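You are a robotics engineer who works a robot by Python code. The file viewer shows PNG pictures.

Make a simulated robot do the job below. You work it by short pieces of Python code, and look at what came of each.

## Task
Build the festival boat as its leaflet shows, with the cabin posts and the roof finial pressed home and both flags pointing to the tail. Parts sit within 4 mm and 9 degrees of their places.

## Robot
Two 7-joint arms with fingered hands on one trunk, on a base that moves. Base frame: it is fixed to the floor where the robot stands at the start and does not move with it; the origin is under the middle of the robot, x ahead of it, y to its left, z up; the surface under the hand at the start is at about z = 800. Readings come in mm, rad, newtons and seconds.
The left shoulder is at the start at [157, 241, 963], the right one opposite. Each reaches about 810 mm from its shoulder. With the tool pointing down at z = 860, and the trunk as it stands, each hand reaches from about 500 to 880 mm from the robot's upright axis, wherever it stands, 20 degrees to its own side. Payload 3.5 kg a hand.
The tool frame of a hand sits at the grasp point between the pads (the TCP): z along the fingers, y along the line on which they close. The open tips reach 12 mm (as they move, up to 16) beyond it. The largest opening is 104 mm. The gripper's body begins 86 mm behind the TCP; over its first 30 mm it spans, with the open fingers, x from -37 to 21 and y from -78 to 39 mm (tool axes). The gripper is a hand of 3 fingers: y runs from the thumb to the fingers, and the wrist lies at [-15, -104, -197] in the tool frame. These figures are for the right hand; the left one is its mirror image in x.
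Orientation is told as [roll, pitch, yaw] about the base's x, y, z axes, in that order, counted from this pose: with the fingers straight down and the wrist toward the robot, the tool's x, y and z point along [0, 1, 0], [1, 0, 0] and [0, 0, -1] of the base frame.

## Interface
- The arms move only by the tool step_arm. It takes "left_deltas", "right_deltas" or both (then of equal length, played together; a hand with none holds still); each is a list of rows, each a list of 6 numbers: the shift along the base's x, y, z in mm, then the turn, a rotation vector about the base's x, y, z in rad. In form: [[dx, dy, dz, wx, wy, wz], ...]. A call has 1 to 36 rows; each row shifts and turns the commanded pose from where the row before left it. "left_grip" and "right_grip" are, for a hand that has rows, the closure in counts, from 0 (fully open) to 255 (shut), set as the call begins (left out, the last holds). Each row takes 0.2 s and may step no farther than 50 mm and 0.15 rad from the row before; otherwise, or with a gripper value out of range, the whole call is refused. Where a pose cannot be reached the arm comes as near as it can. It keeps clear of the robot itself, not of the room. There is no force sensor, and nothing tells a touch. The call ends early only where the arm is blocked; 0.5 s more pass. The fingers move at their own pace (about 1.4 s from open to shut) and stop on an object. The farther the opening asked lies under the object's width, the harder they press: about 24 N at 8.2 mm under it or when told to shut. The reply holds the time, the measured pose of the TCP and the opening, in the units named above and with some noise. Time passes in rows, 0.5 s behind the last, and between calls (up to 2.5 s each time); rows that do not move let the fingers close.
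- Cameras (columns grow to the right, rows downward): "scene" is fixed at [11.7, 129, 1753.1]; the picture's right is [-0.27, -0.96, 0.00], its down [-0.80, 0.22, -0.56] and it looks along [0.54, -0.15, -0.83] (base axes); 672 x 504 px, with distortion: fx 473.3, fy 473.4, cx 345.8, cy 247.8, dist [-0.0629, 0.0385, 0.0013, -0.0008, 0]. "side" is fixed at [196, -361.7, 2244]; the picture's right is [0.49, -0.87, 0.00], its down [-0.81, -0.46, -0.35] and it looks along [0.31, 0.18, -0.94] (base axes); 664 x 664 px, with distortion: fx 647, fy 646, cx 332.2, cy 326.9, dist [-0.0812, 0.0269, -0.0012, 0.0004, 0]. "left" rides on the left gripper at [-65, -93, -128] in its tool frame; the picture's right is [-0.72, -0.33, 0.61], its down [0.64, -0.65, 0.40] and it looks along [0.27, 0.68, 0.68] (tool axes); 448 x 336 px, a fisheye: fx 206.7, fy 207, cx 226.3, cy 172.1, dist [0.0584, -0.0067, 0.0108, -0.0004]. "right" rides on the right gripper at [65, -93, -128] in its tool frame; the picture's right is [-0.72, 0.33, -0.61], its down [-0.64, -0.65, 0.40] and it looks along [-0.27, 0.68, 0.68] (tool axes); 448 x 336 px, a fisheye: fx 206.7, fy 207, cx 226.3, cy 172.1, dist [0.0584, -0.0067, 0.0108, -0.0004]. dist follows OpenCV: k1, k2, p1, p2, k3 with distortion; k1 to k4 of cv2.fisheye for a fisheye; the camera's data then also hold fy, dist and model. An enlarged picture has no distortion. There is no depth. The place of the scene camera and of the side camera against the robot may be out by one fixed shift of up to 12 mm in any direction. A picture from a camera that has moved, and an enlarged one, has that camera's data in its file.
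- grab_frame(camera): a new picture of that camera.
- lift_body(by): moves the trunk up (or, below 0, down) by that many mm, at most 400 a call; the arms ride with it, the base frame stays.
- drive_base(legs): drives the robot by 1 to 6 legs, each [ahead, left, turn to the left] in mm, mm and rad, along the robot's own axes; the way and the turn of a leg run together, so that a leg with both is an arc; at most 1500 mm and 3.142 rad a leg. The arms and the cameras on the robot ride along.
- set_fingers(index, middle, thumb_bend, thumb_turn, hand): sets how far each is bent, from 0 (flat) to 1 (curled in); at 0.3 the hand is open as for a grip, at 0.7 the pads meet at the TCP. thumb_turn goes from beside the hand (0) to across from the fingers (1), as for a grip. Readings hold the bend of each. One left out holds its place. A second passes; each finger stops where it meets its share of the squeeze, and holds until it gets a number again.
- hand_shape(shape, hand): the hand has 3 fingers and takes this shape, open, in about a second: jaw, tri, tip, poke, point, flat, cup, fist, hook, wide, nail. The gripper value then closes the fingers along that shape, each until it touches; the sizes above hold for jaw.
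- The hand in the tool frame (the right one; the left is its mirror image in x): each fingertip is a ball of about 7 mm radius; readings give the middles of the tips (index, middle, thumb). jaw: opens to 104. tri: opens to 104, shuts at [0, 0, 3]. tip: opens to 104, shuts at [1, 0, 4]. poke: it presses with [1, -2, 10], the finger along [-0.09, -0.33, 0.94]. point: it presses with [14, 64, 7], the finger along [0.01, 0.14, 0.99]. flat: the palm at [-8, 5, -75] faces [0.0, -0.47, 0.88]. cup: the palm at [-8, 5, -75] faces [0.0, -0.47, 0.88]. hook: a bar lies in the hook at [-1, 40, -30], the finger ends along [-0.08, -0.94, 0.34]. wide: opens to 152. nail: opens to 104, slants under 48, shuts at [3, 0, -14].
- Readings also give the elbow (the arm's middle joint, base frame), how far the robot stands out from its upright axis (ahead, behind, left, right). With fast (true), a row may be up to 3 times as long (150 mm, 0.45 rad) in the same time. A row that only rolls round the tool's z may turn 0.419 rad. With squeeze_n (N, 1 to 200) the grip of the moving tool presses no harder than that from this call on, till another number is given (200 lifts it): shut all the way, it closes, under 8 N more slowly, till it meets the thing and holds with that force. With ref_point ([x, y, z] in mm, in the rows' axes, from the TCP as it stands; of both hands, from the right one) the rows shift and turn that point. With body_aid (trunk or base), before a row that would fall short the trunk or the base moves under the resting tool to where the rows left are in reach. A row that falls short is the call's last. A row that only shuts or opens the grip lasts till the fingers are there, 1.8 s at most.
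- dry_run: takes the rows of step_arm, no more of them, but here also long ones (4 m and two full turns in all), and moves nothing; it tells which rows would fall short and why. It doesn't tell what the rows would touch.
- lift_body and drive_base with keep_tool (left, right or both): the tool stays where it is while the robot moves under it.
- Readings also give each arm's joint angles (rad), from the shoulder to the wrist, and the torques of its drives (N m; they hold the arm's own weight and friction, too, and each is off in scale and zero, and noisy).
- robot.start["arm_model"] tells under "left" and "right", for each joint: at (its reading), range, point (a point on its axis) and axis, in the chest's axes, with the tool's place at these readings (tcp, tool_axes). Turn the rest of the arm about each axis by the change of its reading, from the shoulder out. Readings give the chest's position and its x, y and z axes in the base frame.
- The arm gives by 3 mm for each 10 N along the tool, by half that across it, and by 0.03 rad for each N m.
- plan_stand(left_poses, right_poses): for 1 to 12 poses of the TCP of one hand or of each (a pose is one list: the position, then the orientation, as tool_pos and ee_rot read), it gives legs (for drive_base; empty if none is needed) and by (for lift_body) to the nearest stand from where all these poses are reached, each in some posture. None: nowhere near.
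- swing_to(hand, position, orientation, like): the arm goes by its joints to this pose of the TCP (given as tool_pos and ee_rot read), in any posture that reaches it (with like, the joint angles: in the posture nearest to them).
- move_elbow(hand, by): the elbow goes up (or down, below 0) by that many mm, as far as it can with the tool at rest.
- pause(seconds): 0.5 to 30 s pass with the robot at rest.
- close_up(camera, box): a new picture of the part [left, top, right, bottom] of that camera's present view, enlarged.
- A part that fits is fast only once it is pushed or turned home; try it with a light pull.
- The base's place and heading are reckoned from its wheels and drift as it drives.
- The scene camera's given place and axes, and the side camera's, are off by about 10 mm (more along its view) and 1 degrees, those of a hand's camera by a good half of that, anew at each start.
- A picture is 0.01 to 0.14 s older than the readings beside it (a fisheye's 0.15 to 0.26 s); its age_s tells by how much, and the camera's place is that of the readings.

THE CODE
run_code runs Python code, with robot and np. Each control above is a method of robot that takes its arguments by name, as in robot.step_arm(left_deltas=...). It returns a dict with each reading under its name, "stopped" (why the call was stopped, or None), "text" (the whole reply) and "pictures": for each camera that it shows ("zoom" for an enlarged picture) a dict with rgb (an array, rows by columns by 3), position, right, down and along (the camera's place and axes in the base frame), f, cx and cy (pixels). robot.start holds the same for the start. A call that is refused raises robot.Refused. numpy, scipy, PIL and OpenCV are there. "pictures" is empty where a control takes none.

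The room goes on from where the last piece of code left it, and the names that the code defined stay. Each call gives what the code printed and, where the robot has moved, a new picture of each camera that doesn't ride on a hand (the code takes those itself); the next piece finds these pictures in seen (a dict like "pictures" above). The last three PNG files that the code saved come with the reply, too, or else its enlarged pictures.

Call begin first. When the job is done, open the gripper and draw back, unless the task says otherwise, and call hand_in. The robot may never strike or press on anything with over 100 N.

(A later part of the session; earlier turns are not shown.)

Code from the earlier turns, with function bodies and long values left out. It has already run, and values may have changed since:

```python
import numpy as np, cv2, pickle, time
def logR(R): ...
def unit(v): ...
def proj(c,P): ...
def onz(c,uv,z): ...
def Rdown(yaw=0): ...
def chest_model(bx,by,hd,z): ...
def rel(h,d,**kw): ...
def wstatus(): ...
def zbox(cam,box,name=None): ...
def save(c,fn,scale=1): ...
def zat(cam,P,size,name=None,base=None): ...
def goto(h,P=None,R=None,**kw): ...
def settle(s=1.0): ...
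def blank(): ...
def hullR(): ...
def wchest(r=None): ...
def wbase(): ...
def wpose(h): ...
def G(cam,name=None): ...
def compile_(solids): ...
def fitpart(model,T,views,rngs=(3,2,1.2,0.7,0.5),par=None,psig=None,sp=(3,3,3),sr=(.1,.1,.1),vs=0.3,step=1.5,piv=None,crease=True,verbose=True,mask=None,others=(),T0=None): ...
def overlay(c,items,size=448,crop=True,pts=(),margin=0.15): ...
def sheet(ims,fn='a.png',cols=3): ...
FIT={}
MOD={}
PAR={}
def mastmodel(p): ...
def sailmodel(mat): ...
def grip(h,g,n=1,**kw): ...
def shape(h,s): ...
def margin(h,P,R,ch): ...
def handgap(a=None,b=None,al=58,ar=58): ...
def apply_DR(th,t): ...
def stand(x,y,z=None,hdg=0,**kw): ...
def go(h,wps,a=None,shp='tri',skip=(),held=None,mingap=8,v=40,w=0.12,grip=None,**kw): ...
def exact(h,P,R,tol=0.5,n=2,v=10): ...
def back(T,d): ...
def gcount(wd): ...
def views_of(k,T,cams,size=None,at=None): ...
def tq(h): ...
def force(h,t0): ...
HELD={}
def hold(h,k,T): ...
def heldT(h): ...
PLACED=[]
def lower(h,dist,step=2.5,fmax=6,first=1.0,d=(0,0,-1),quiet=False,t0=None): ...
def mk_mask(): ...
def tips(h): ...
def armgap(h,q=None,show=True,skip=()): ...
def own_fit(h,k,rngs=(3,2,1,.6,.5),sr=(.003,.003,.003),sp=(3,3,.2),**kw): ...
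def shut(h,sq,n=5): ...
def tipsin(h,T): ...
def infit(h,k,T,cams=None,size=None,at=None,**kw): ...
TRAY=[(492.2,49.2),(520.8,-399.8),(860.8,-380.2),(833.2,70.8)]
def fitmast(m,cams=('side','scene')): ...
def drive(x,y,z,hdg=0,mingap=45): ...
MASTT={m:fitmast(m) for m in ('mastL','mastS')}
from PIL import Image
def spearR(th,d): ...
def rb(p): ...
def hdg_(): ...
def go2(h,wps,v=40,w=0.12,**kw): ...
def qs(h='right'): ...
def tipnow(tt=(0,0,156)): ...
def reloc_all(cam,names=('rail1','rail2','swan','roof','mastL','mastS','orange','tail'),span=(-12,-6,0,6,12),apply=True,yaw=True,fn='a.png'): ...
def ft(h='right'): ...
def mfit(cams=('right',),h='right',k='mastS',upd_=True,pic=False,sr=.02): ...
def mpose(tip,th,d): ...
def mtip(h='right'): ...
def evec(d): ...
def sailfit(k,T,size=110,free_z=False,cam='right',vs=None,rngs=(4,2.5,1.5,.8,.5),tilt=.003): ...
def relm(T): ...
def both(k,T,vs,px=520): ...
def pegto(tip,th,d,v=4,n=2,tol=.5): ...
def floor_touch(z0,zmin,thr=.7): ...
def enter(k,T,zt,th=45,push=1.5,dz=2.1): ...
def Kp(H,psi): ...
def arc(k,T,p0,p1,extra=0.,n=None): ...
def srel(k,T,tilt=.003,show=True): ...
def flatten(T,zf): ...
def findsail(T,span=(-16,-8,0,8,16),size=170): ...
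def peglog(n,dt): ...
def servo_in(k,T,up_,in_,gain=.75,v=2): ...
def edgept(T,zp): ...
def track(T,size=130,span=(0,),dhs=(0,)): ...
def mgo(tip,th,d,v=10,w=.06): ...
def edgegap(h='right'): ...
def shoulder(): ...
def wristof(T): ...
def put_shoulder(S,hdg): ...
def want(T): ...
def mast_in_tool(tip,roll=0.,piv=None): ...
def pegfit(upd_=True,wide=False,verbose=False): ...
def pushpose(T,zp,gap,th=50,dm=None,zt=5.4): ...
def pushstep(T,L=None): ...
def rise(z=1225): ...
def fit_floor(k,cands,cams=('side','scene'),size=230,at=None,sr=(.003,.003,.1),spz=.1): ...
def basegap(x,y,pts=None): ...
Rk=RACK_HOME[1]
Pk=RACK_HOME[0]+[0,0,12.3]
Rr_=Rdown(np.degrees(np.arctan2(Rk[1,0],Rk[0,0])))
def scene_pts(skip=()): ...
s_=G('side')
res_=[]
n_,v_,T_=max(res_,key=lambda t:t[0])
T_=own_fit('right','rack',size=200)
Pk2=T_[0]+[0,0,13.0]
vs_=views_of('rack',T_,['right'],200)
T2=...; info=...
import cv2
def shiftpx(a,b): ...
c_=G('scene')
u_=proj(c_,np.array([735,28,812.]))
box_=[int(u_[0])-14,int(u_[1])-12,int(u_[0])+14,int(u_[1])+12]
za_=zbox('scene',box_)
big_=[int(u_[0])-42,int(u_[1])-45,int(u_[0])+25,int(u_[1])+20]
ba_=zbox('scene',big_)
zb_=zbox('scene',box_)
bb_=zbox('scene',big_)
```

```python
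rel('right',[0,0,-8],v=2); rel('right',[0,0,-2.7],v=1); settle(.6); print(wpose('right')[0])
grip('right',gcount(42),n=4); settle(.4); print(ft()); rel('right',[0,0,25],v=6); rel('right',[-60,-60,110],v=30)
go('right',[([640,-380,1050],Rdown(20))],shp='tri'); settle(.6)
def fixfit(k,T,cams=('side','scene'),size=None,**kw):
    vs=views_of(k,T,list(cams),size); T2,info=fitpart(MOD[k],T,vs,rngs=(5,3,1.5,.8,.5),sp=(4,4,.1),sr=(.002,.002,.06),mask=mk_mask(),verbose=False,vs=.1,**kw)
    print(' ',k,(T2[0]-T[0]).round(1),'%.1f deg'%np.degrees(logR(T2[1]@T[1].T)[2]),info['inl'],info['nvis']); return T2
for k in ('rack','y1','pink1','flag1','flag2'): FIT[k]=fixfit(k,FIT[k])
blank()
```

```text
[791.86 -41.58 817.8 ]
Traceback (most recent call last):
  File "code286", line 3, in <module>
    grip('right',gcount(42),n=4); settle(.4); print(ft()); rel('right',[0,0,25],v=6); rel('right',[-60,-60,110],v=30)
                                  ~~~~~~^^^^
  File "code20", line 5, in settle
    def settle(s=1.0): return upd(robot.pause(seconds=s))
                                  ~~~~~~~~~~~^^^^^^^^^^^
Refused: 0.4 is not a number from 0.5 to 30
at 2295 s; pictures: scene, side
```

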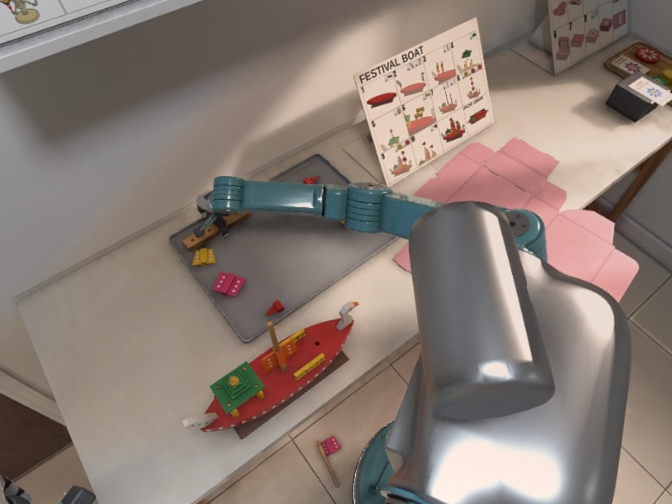

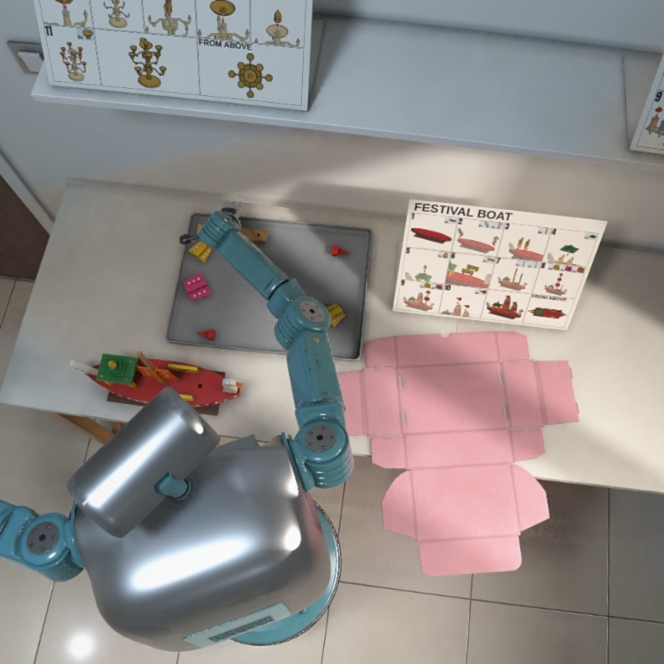

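```python
print(ft()); rel('right',[0,0,25],v=6); rel('right',[-60,-60,110],v=30)
go('right',[([640,-330,1080],Rdown(20))],shp='tri')
drive(45,-210,1225,29); drive(-190,-130,1225,29)
go2('right',[(rb([540,-420,1150]),Rdown(hdg_()+0))])
drive(-190,-50,1225,0); settle(.6)
def fixfit(k,T,cams=('side','scene'),size=None,**kw):
    vs=views_of(k,T,list(cams),size); T2,info=fitpart(MOD[k],T,vs,rngs=(5,3,1.5,.8,.5),sp=(4,4,.1),sr=(.002,.002,.06),mask=mk_mask(),verbose=False,vs=.1,**kw)
    print(' ',k,(T2[0]-T[0]).round(1),'%.1f deg'%np.degrees(logR(T2[1]@T[1].T)[2]),info['inl'],info['nvis']); return T2
for k in ('rack','y1','y2','pink1','flag1','flag2'): FIT[k]=fixfit(k,FIT[k])
blank(); wstatus()
```

```text
([[8.5, 28.0, 4.2], [-8.5, 27.0, 3.5], [0.5, -29.0, 2.8]], 38.6)
 gaps: floor 138.0 (middle @0), leaflet inf (index @0), shelf inf (index @0)
 drive gaps [(254, 'tail'), (31, 'shelf')]
Traceback (most recent call last):
  File "code287", line 4, in <module>
    drive(45,-210,1225,29); drive(-190,-130,1225,29)
    ~~~~~^^^^^^^^^^^^^^^^^
  File "code219", line 6, in drive
    if drive_gap(x,y,z,hdg)<mingap: raise RuntimeError('drive too close')
                                    ^^^^^^^^^^^^^^^^^^^^^^^^^^^^^^^^^^^^^
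RuntimeError: drive too close
at 2301 s; pictures: scene, side
```

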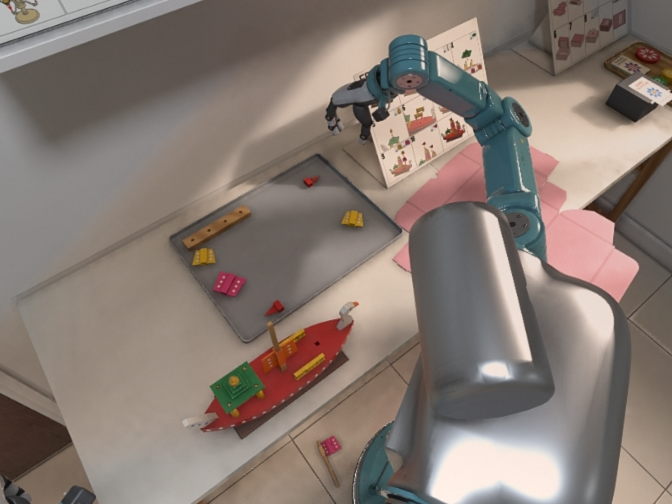

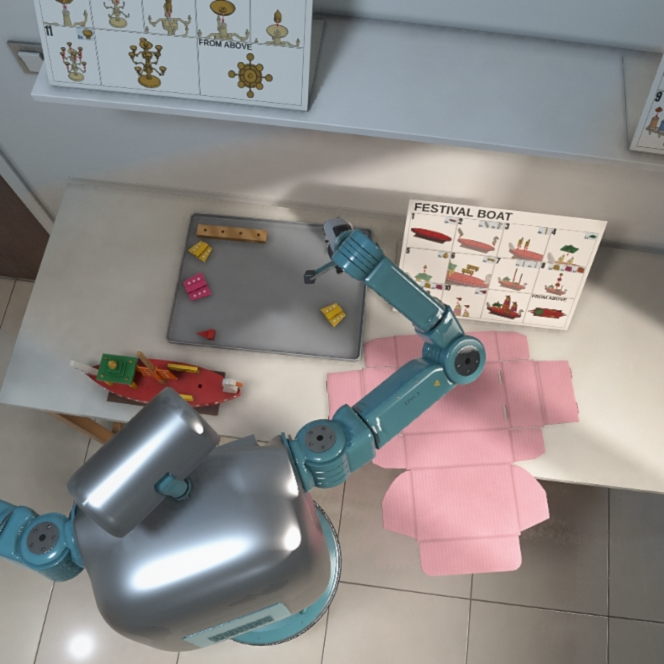

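```python
drive(-190,-215,1112,29); drive(-190,-215,1225,29)
drive(-190,-50,1225,0); settle(.6)
def fixfit(k,T,cams=('side','scene'),size=None,**kw):
    vs=views_of(k,T,list(cams),size); T2,info=fitpart(MOD[k],T,vs,rngs=(5,3,1.5,.8,.5),sp=(4,4,.1),sr=(.002,.002,.06),mask=mk_mask(),verbose=False,vs=.1,**kw)
    print(' ',k,(T2[0]-T[0]).round(1),'%.1f deg'%np.degrees(logR(T2[1]@T[1].T)[2]),info['inl'],info['nvis']); return T2
for k in ('rack','y1','y2','pink1','flag1','flag2'): FIT[k]=fixfit(k,FIT[k])
blank(); wstatus()
```

```text
drive gaps [(258, 'tail'), (97, 'shelf')]
 base [-196.08 -219.46    0.51] chest z 1112.0
 drive gaps [(359, 'tail'), (222, 'swan')]
 base [-188.02 -214.98    0.51] chest z 1222.0
 drive gaps [(312, 'shelf'), (230, 'shelf')]
 base [-186.42  -47.17    0.  ] chest z 1222.0
  rack [-1.8 -1.4  0. ] 0.1 deg [422, 416] [435, 435]
  y1 [-1.8 -1.6  0. ] -0.0 deg [230, 264] [304, 308]
  y2 [-3.  -1.3 -0. ] -0.5 deg [254, 254] [300, 278]
  pink1 [-1.9 -1.4 -0. ] -0.1 deg [249, 321] [282, 361]
  flag1 [-1.  -1.2 -0. ] 0.2 deg [132, 137] [204, 205]
  flag2 [-3.8 -1.7 -0. ] 0.2 deg [151, 174] [184, 184]
left [ 331.14  334.63 1229.85] x [0.16 0.99 0.  ] y [ 0.99 -0.16 -0.  ] z [ 0.  0. -1.] w 20.7 
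   q [ 1.45  0.86 -0.38  1.58  1.11 -1.94  0.18] elb [  88.47  414.63 1198.8 ]
right [ 283.65 -443.96 1185.98] x [0.15 0.99 0.  ] y [ 0.99 -0.15 -0.  ] z [-0.  0. -1.] w 38.4 
   q [ 1.25  1.13 -0.41  1.94  1.17 -1.87  0.62] elb [  23.12 -558.5  1186.9 ]
base [-186.33  -47.21    0.  ] chest [-144.94  -49.11 1221.8 ] t 2311.6
at 2312 s; pictures: scene, side, z.png
```

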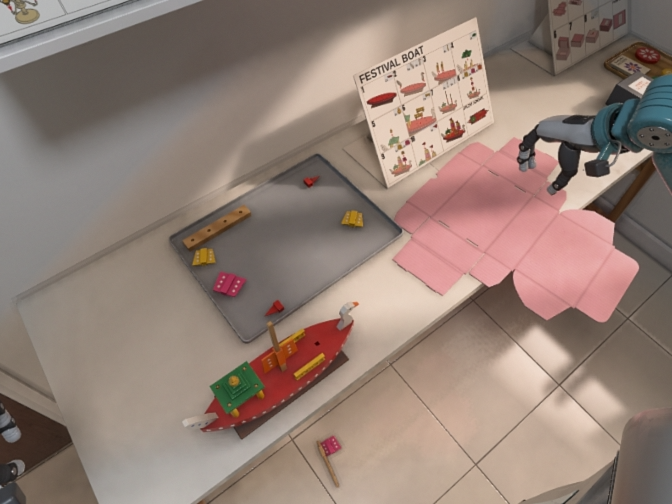

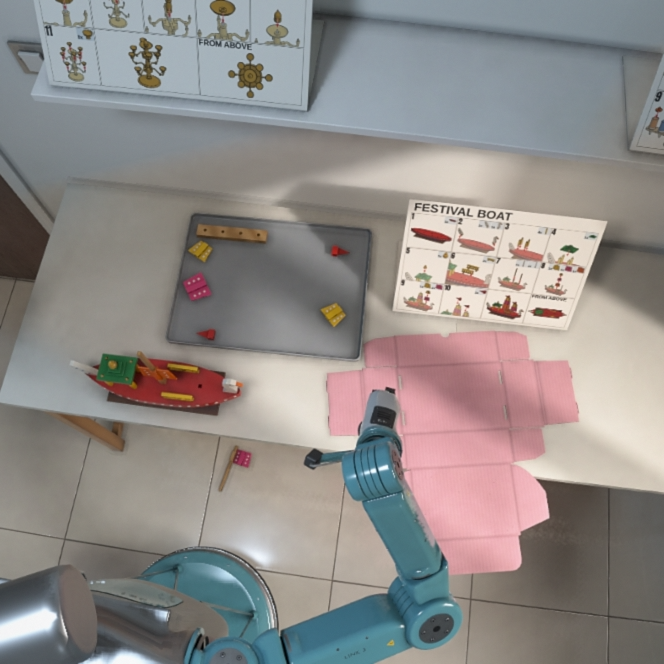

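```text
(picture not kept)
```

```python
print(type(TRAY)); TRAY=np.array(TRAY,float)+np.array([-2,-1.4]+[0]*(np.array(TRAY).shape[1]-2))
MASTT['mastL']=fitmast('mastL'); ML=MASTT['mastL']; print(ML[0],ML[1].round(3),FIT['orange'][0],FIT['orange'][1].round(2))
yw_=hullR()[:,0]; yh=np.degrees(np.arctan2(yw_[1],yw_[0]))
def toolR(z,y): z=unit(np.array(z,float)); y=np.array(y,float); y=unit(y-z*(y@z)); return np.c_[np.cross(y,z),y,z]
RL0=toolR(evec(yh),evec(yh-90)); PL0=ML[0]+ML[1][:,2]*165-RL0[:,2]*3.0
for st in ((-190,-50),(-130,-50),(-60,-50),(-130,-120),(-60,-120)):
    ch_=chest_model(st[0],st[1],0,1222); print(st,'pull',[round(margin('left',PL0+[0,0,dz],RL0,ch_),2) for dz in (0,60)],end=' ')
    for pit in (30,45,60,90):
        p=np.radians(pit); zl=np.array([np.cos(p),0,-np.sin(p)]); Rl=toolR(zl,[np.sin(p),0,np.cos(p)]); Rr=toolR([0,1,0],zl); o=[]
        for X_,Y_,Z_ in ((480,-170,1020),(540,-170,980)):
            o+=[round(margin('left',np.array([X_,Y_+116,Z_])-3*zl,Rl,ch_),2),round(margin('right',[X_,Y_-3.5,Z_],Rr,ch_),2),round(margin('right',[X_,Y_-90,Z_],Rr,ch_),2)]
        print('\n    ',pit,[float(x) for x in o],end='')
    print()
```

```text
<class 'list'>
  mastL foot [-0.32 -0.19 -0.02] top [-0.04  0.17 -0.02] ang [-0.1   0.08  0.28] [167, 218] [289, 298]
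[383.18  19.38 850.05] [[-1.    0.04  0.  ]
 [-0.04 -1.    0.  ]
 [ 0.    0.    1.  ]] [383.5   19.57 885.07] [[-1.    0.04  0.  ]
 [-0.04 -1.    0.  ]
 [ 0.    0.    1.  ]]
(-190, -50) pull [np.float64(0.56), np.float64(0.45)] 
     30 [0.56, 0.56, 0.34, 0.38, -9.0, -9.0]
     45 [0.58, 0.5, 0.24, 0.43, -9.0, -9.0]
     60 [0.56, 0.32, -9.0, 0.4, -9.0, -9.0]
     90 [0.35, -9.0, -9.0, -9.0, -9.0, -9.0]
(-130, -50) pull [np.float64(0.35), np.float64(0.23)] 
     30 [0.62, 0.99, 0.85, 0.52, 0.42, 0.11]
     45 [0.62, 0.96, 0.81, 0.55, 0.36, -0.06]
     60 [0.62, 0.87, 0.71, 0.55, 0.15, -9.0]
     90 [0.53, 0.49, 0.24, 0.35, -9.0, -9.0]
(-60, -50) pull [np.float64(0.15), np.float64(0.01)] 
     30 [0.62, 0.81, 0.94, 0.61, 0.96, 0.81]
     45 [0.54, 0.83, 0.96, 0.62, 0.94, 0.79]
     60 [0.49, 0.89, 1.02, 0.61, 0.86, 0.7]
     90 [0.62, 0.97, 0.82, 0.54, 0.51, 0.26]
(-130, -120) pull [np.float64(0.32), np.float64(0.19)] 
     30 [0.74, 0.99, 0.98, 0.74, 0.49, 0.39]
     45 [0.67, 1.0, 0.94, 0.77, 0.43, 0.33]
     60 [0.7, 0.91, 0.85, 0.76, 0.26, 0.09]
     90 [0.74, 0.55, 0.46, 0.59, -9.0, -9.0]
(-60, -120) pull [np.float64(0.11), np.float64(-0.04)] 
     30 [0.49, 0.77, 0.83, 0.79, 0.97, 0.94]
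     45 [0.41, 0.79, 0.85, 0.7, 0.98, 0.92]
     60 [0.43, 0.86, 0.91, 0.68, 0.9, 0.84]
     90 [0.74, 1.05, 0.95, 0.76, 0.57, 0.48]
at 2312 s; pictures: 11004_zoom.png, 11006_zoom.png
```

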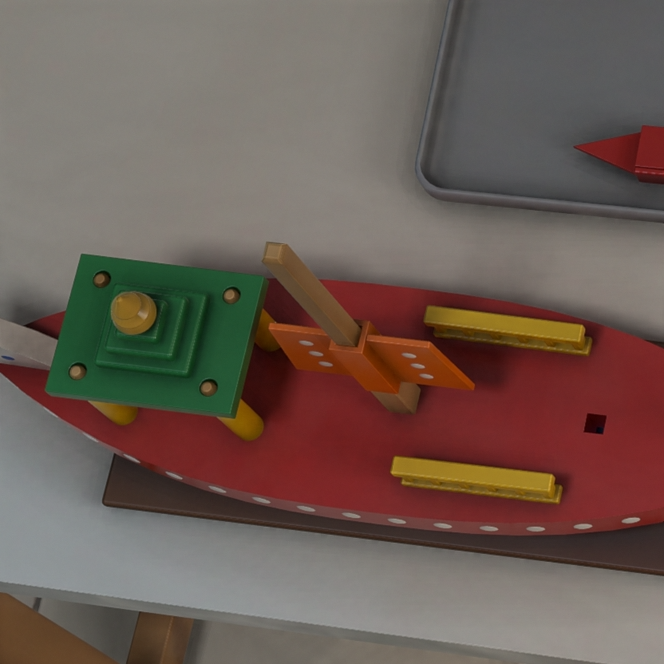

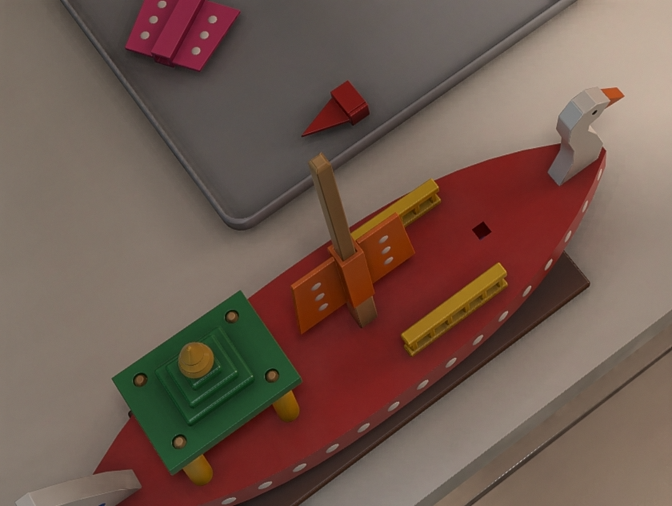

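```python
shape('left','tri'); grip('left',gcount(34),n=2,squeeze_n=200)
Rmid=toolR([.7,0,-.7],[0,-1,0])
go('left',[([350,260,1160],Rdown(-60)),([310,90,1100],Rmid),back((PL0,RL0),70)],shp='tri'); settle(.7); armgap('left')
FIT['mastL']=ML
th_,t_=reloc_all('left',names=('roof','orange','mastL','rail2','swan'),span=(-6,0,6),apply=False,yaw=False)
```

```text
gaps: mastL 55.4 (middle @20), orange 82.0 (index @23), finial 104.9 (thumb @23)
 arm left roof 226, post3 233, finial 235
 coarse (0.6027397260273972, 'swan', array([-2.95,  1.08,  0.03]))
   roof [-1.   2.5  0.3] [94] [171]
   orange [-2.8  2.   0.4] [169] [196]
   mastL [-0.3  1.   0.1] [67] [206]
   rail2 [-1.4  1.2 -0.3] [136] [271]
   swan [-2.9  1.   0. ] [88] [146]
 yaw 0.00 deg, shift at boat [ 2.06 -1.69]
at 2321 s; pictures: scene, side, a.png
```

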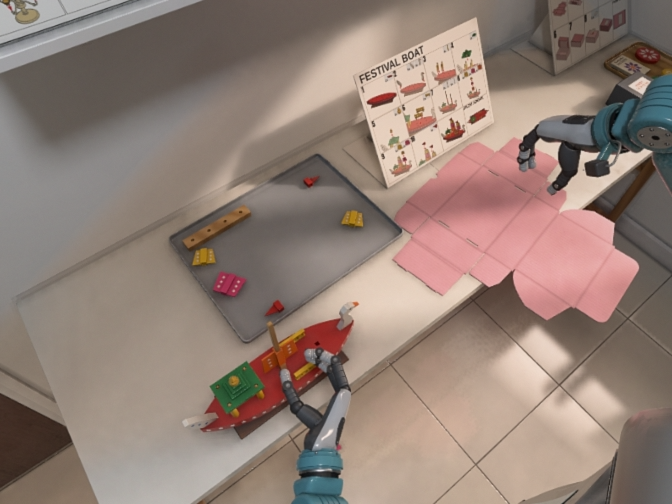

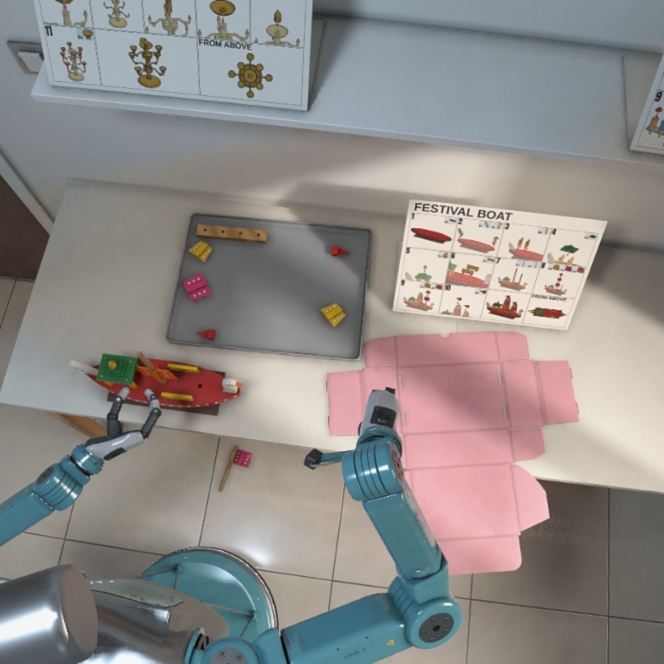

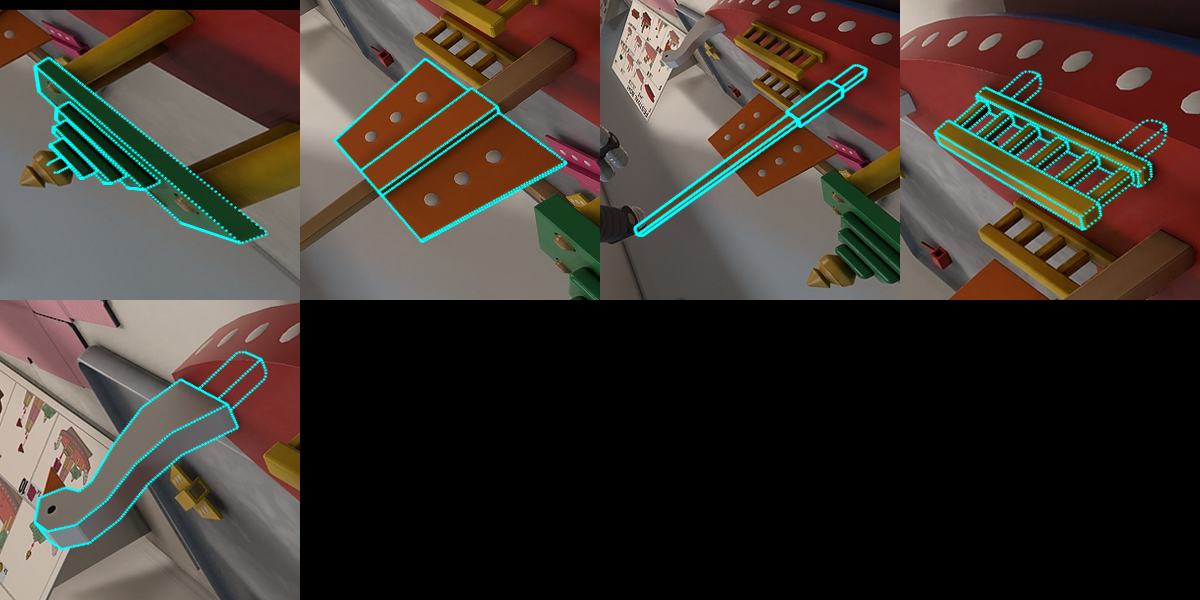

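```python
apply_DR(0,np.array([2.4,-1.7,0]))
go('left',[(PL0,RL0)],shp='tri',skip=('mastL',),v=12); grip('left',gcount(20),n=2); settle(.7); print(exact('left',PL0,RL0))
def rel_fit(h,ks,size=None,sp=(4,4,1)):
    out=[]
    for k in ks:
        vs=views_of(k,FIT[k],[h],size); T,info=fitpart(MOD[k],FIT[k],vs,rngs=(4,2.5,1.2,.6,.5),sp=sp,sr=(.003,.003,.03),mask=mk_mask(),verbose=False,vs=.01,others=[(MOD[o],FIT[o]) for o in PLACED if o!=k]); print('  ',k,(T[0]-FIT[k][0]).round(2),info['inl'],info['nvis']); out.append(T)
    return out
To_,Tm_=rel_fit('left',('orange','mastL'))
print(tipsin('left',ML))
C_=ML[0]+ML[1][:,2]*165
vs_=[zat(c_,C_,60) for c_ in ('side','scene','left')]
sheet([overlay(v_,[(MOD['mastL'],ML)],420,crop=False,pts=list(tips('left'))) for v_ in vs_])
```

```text
gaps: orange 53.0 (index @3), finial 75.6 (thumb @3), roof 84.5 (cam @3)
[ 1.25 -0.48  0.2 ]
   orange [0.39 0.15 0.98] [290] [329]
   mastL [ 3.37 -2.12  0.  ] [141] [225]
[array([ -2.33,  17.78, 156.27]), array([ -1.01,  17.4 , 174.47]), array([ -1.25, -18.36, 165.33])]
at 2327 s; pictures: scene, side, a.png
```

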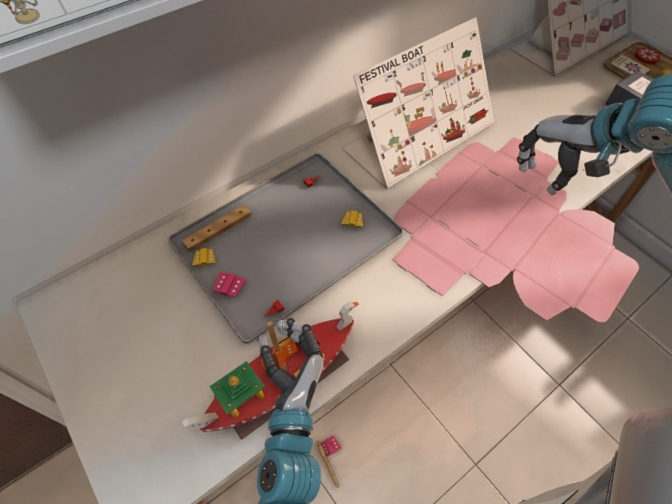

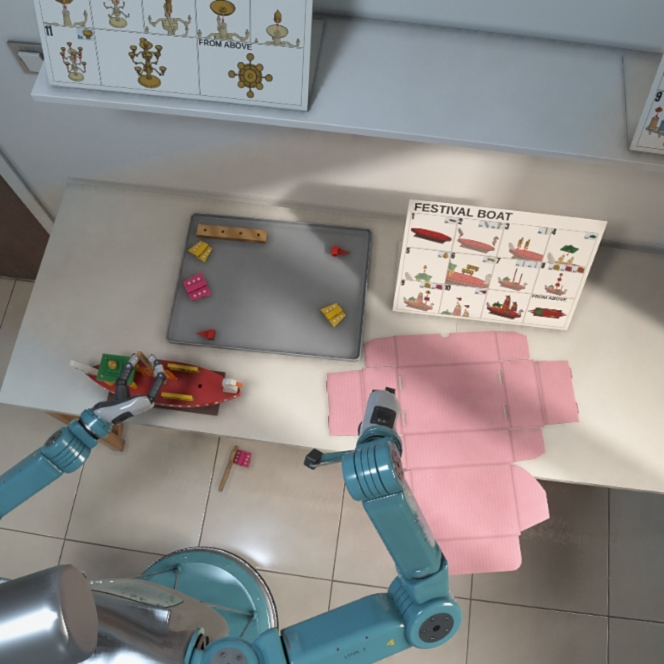

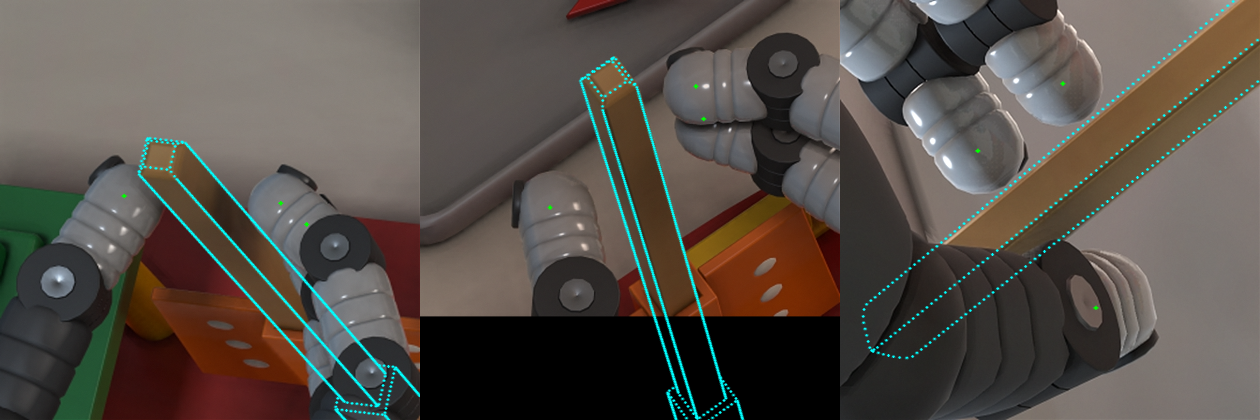

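```python
rel('left',-RL0[:,2]*1.2,v=2); settle(.5); print(tipsin('left',ML)); t0_=tq('left')
shut('left',5); print(ft('left'),force('left',t0_)); grip('left',255,n=3,squeeze_n=11); settle(.7); print(ft('left'),force('left',t0_),tipsin('left',ML))
hold('left','mastL',ML); ML_SEAT=(ML[0].copy(),ML[1].copy())
ok_,d_=lower('left',25,step=4,fmax=5,d=(0,0,1))
if ok_:
    PLACED.remove('mastL'); PLACED.remove('orange'); rel('left',[0,0,40],v=8); settle(.6)
    T_,im_=infit('left','mastL',heldT('left'),cams=['left','side','scene'],size=250,at=(0,0,90),sp=(2,2,2),sr=(.02,.02,.05)); hold('left','mastL',T_); Image.fromarray(im_).save('a.png')
    print(HELD['left'][1][0],HELD['left'][1][1].round(3))
```

```text
[array([ -1.3 ,  18.07, 155.73]), array([  0.02,  17.69, 173.92]), array([ -0.22, -18.07, 164.79])]
([[-9.9, 9.4, 5.3], [8.6, 9.3, 4.2], [0.6, -10.0, 4.1]], 0.0) [ 0.45 -0.32  0.31]
([[-10.5, 8.4, 4.2], [9.1, 9.0, 5.5], [0.4, -8.6, 3.6]], 0.0) [ 0.49 -0.35  0.34] [array([ -1.32,   9.34, 154.29]), array([ -2.59,   9.86, 173.89]), array([ -0.81,  -7.72, 165.11])]
 lower 5.0:[1.3, -0.9, 0.1] 9.0:[0.6, -0.7, 0.2] 13.0:[0.8, -0.8, 0.3] 17.0:[-1.5, 0.6, 0.3] 21.0:[0.3, -0.9, 0.0] 25.0:[-0.1, -0.7, 0.2]
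 moved [-1.07  0.29 24.02] cmd 25.0 F [ 0.03 -0.43  0.31]
 P [380.33  23.37 915.33] x [-1.   -0.05  0.01] tips in part [ -1.83   8.88 155.37] [ -2.07   9.1  173.59] [  0.29  -9.23 163.47] ['173/404', '131/184', '96/207'] 0.0
[-164.07   -5.55    0.82] [[ 0.01 -0.03  1.  ]
 [ 0.02  1.    0.03]
 [-1.    0.02  0.01]]
at 2340 s; pictures: scene, side, a.png
```

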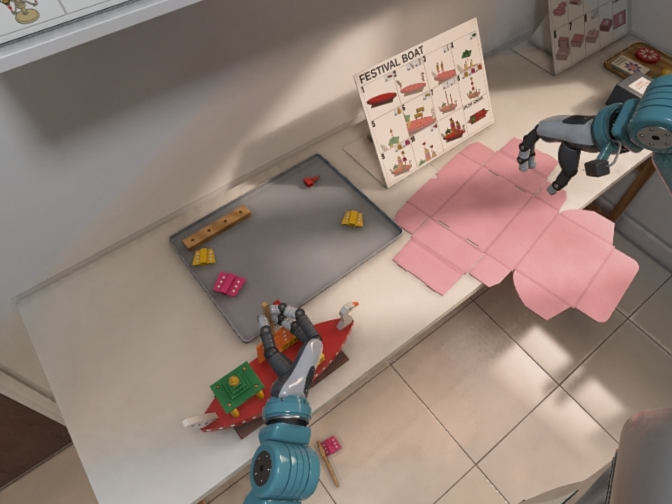

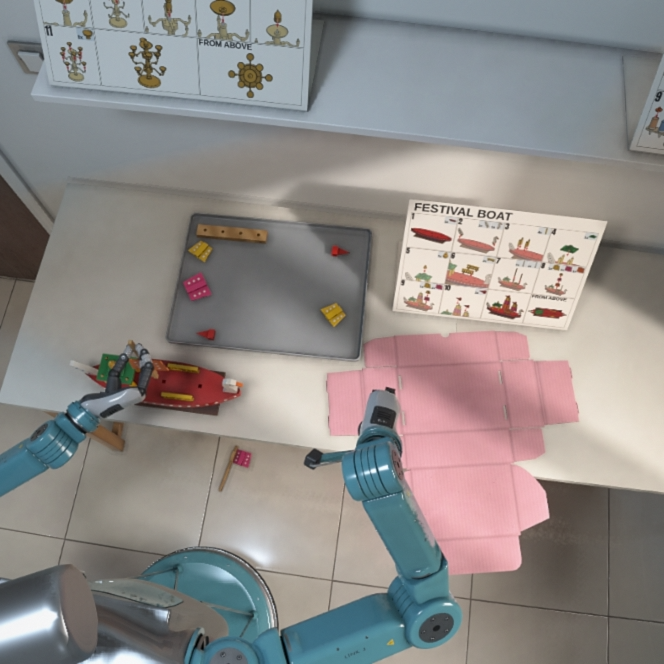

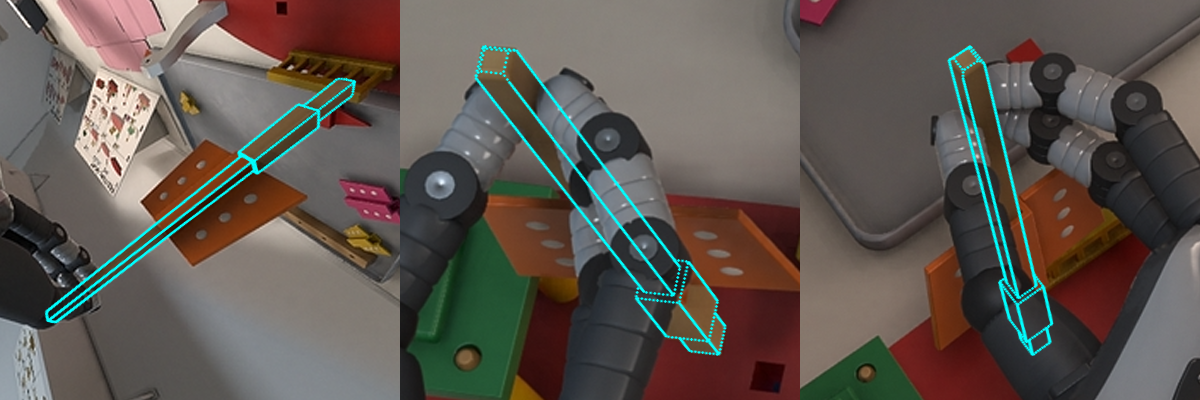

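```python
pm_=mastmodel(PAR['mastL']); ps_=[dict(s,V=np.asarray(s['V'])+[0,0,34.7]) for s in sailmodel('orange')(PAR['orange'])]
MOD['mastO']=compile_(pm_+ps_); HELD['left']=('mastO',HELD['left'][1]); HOME_OR=FIT['orange']; AWAY=(np.array([-3000.,0,0]),np.eye(3)); FIT['mastL']=AWAY; FIT['orange']=AWAY; FIT['mastO']=AWAY
shape('right','tri'); grip('right',gcount(40),n=1,squeeze_n=200)
rel('left',[30,0,15],v=15)
drive(-60,-100,1222,0,mingap=25)
zl_=np.array([.707,0,-.707]); m_=np.array([0,np.cos(.14),np.sin(.14)]); RLh=toolR(zl_-m_*(zl_@m_),np.cross(zl_,m_)); print(RLh.round(2))
PLh=np.array([565,-55,985.])
go('left',[([540,-40,1060],toolR([.92,0,-.38],[.2,-.7,.6])),(PLh,RLh)],shp='tri',held=HELD['left'],v=20,w=.1); settle(.6); armgap('left')
T_,im_=infit('left','mastO',heldT('left'),cams=['left','side','scene'],size=250,at=(0,0,90),sp=(2,2,2),sr=(.03,.03,.03)); hold('left','mastO',T_)
def handle_grip(T,zg=48.7): R=toolR(T[1][:,2],T[1][:,0]*np.sign(T[1][:,0]@zl_)); return T[0]+T[1][:,2]*(zg-3.5),R
Hg_=handle_grip(T_); print(Hg_[0],Hg_[1].round(2),margin('right',*Hg_,wchest()))
go('right',[([480,-420,1080],toolR([0,.7,-.7],[1,0,0])),back(Hg_,100)],shp='tri',v=35); settle(.6); armgap('right')
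Image.fromarray(im_).save('a.png')
```

```text
drive gaps [(38, 'rail1'), (236, 'shelf')]
 base [ -52.29 -103.41    0.01] chest z 1221.0
[[-0.    0.7   0.71]
 [ 0.99 -0.1   0.1 ]
 [ 0.14  0.7  -0.7 ]]
 gaps: swan 60.2 (cam @14), finial 79.7 (cam @0), flag1 85.4 (part @2)
 arm left finial 80, roof 89, post1 93
 P [ 565.08 -216.18  953.29] x [-0.67 -0.14  0.73] tips in part [ -3.15   9.91 155.09] [ -3.07  10.2  172.02] [ -2.18  -7.44 163.84] ['303/590', '469/604', '365/641'] 0.0
[ 565.12 -171.78  961.75] [[ 0.74  0.67  0.  ]
 [-0.13  0.14  0.98]
 [ 0.66 -0.73  0.19]] 0.7294964117387958
 gaps: y2 70.3 (middle @18), floor 79.0 (palm2 @18), rim 79.4 (palm2 @18)
 arm right floor 126, rim 135, leaflet 185
at 2357 s; pictures: scene, side, a.png
```

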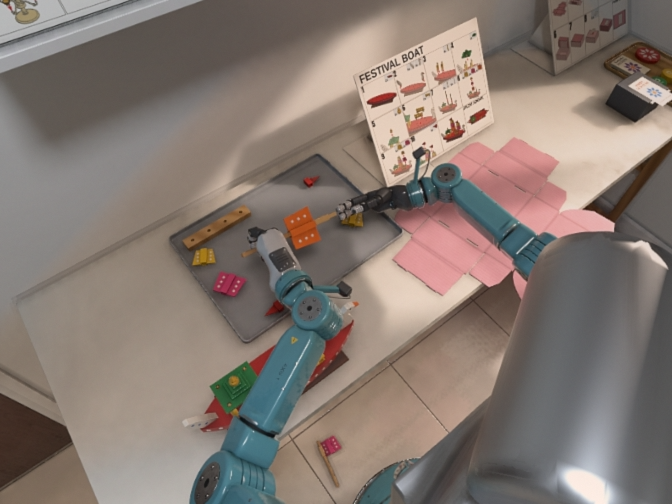

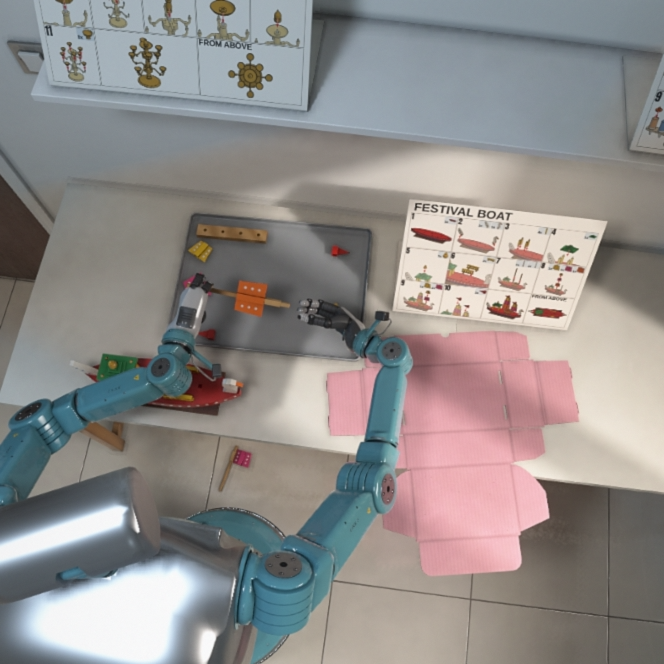

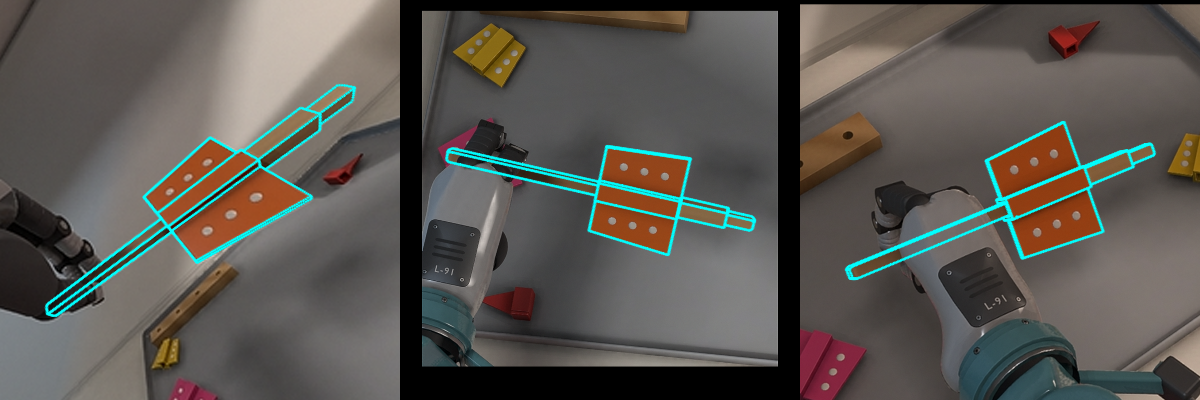

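```python
def ofit(T,h='right',sp=3,sr=.05,rngs=(5,3,1.5,.8,.5),k='orange'):
    vs=views_of(k,T,[h],110); T2,info=fitpart(MOD[k],T,vs,rngs=rngs,sp=(sp,)*3,sr=(sr,)*3,mask=mk_mask(),verbose=False,vs=.01,step=1.2)
    print('  orange',(T2[0]-T[0]).round(1),np.degrees(logR(T2[1]@T[1].T)).round(1),info['inl'],info['nvis'],'tips',np.round(tipsin(h,T2),1).tolist()); return T2,vs
T_=heldT('left'); To=(T_[0]+T_[1][:,2]*34.7,T_[1])
To,vs_=ofit(To); ims_=[overlay(vs_[0],[(MOD['orange'],To)],400,crop=False)]
Hg_=handle_grip(To,14); go('right',[back(Hg_,35)],shp='tri',v=15); settle(.6)
To,vs_=ofit(To); Hg_=handle_grip(To,14); goto('right',*Hg_,v=10,w=.05); grip('right',gcount(26),n=2); settle(.6)
To,vs_=ofit(To,sp=1.5); ims_.append(overlay(vs_[0],[(MOD['orange'],To)],400,crop=False))
ims_+=[Image.fromarray(zat(c_,wpose('right')[0],80)['rgb']).resize((400,400)) for c_ in ('side','left')]
print(handgap()); sheet(ims_,cols=4)
```

```text
orange [ 4.1 -1.   0.4] [-1.1  0.9  1. ] [372] [493] tips [[-25.5, 2.5, -83.1], [-27.1, -15.3, -84.0], [28.7, -7.5, -83.8]]
 gaps: y2 70.2 (middle @0), floor 78.6 (palm2 @0), rim 79.4 (palm2 @0)
  orange [0.6 0.3 0.6] [ 0.1 -0.1 -0.1] [302] [450] tips [[-27.1, 8.4, -20.7], [-28.3, -9.4, -22.1], [27.3, -0.6, -21.2]]
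  orange [1.9 0.2 0.1] [ 0.1 -0.5  0.7] [282] [423] tips [[-19.5, 6.5, 12.3], [-19.2, -10.9, 12.5], [21.5, -2.0, 11.2]]
(np.float64(96.1), 'index', 'thumb')
at 2362 s; pictures: scene, side, a.png
```

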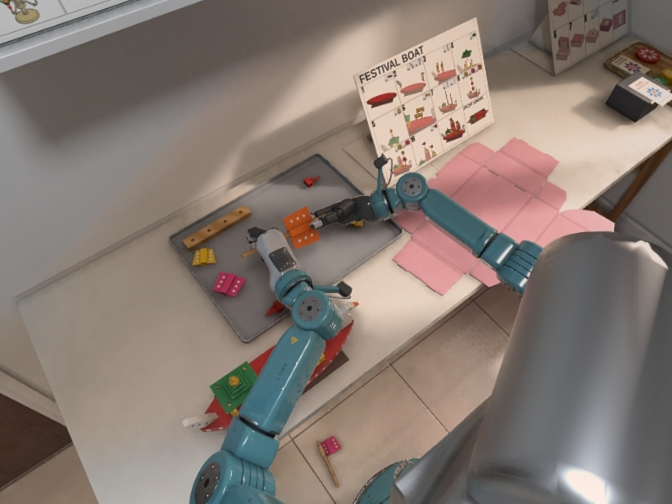

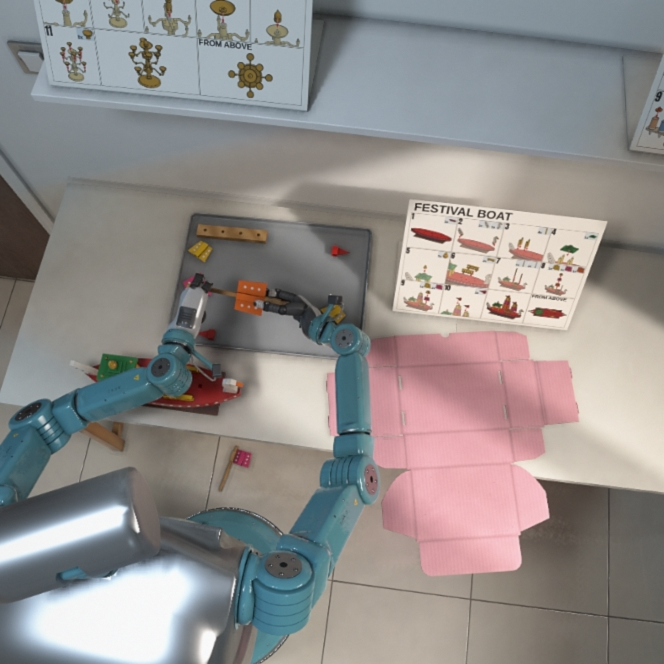

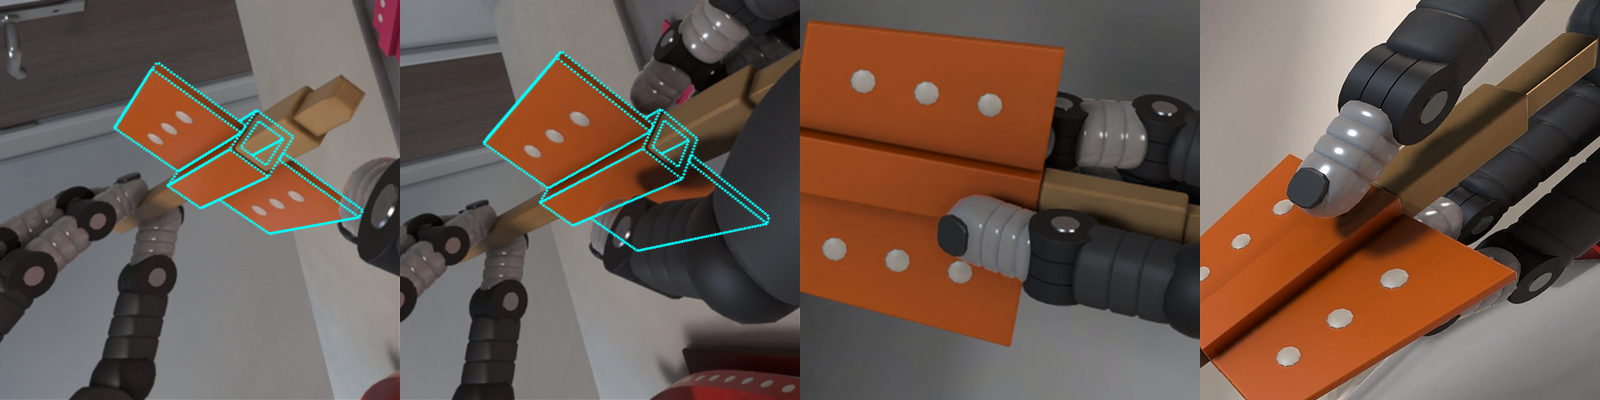

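```python
for i_ in range(3):
    tp_=np.array(tipsin('right',To)); c_=(tp_[0]+tp_[1])/4+tp_[2]/2; e_=np.array([0,0,14.])-c_
    if abs(e_[1])<.5 and abs(e_[0])<.8 and abs(e_[2])<1.2: break
    rel('right',To[1]@e_*.85,v=3); settle(.5); To,vs_=ofit(To,sp=1.5)
shut('right',5); print(ft()); To,vs_=ofit(To,sp=1.5)
grip('right',255,n=3,squeeze_n=10); settle(.7); print(ft()); To,vs_=ofit(To,sp=1.5)
ims_=[overlay(vs_[0],[(MOD['orange'],To)],400,crop=False)]+[Image.fromarray(zat(c_,wpose('right')[0],60)['rgb']).resize((400,400)) for c_ in ('side','left','right')]; sheet(ims_,cols=4)
```

```text
orange [-0.4  0.3 -0.6] [ 0.1 -0.   0. ] [265] [415] tips [[-19.7, 7.9, 14.1], [-19.3, -9.5, 14.2], [21.3, -0.6, 13.0]]
  orange [0.5 0.  0.1] [-0.  -0.1  0. ] [258] [407] tips [[-19.4, 8.9, 14.9], [-19.1, -8.4, 15.1], [21.5, 0.5, 13.8]]
  orange [-0.3  0.7 -0.3] [ 0.   0.1 -0. ] [255] [399] tips [[-20.5, 9.0, 14.3], [-20.2, -8.3, 14.4], [20.4, 0.6, 13.1]]
([[8.2, 6.7, 3.8], [-9.1, 10.8, 5.2], [-0.5, -12.8, 3.4]], 4.5)
  orange [-4.4  0.2 -2.4] [ 1.2  6.5 -0.5] [231] [344] tips [[-6.5, 14.0, 14.2], [-12.3, -2.9, 15.0], [12.0, 3.4, 13.7]]
([[9.2, 7.0, 4.4], [-9.1, 10.8, 5.2], [-0.5, -12.8, 3.4]], 5.1)
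  orange [ 0.1 -0.  -0.3] [ 0.3 -0.7 -0.2] [234] [344] tips [[-6.5, 15.0, 15.1], [-11.9, -2.9, 15.2], [12.4, 3.7, 14.0]]
at 2369 s; pictures: scene, side, a.png
```

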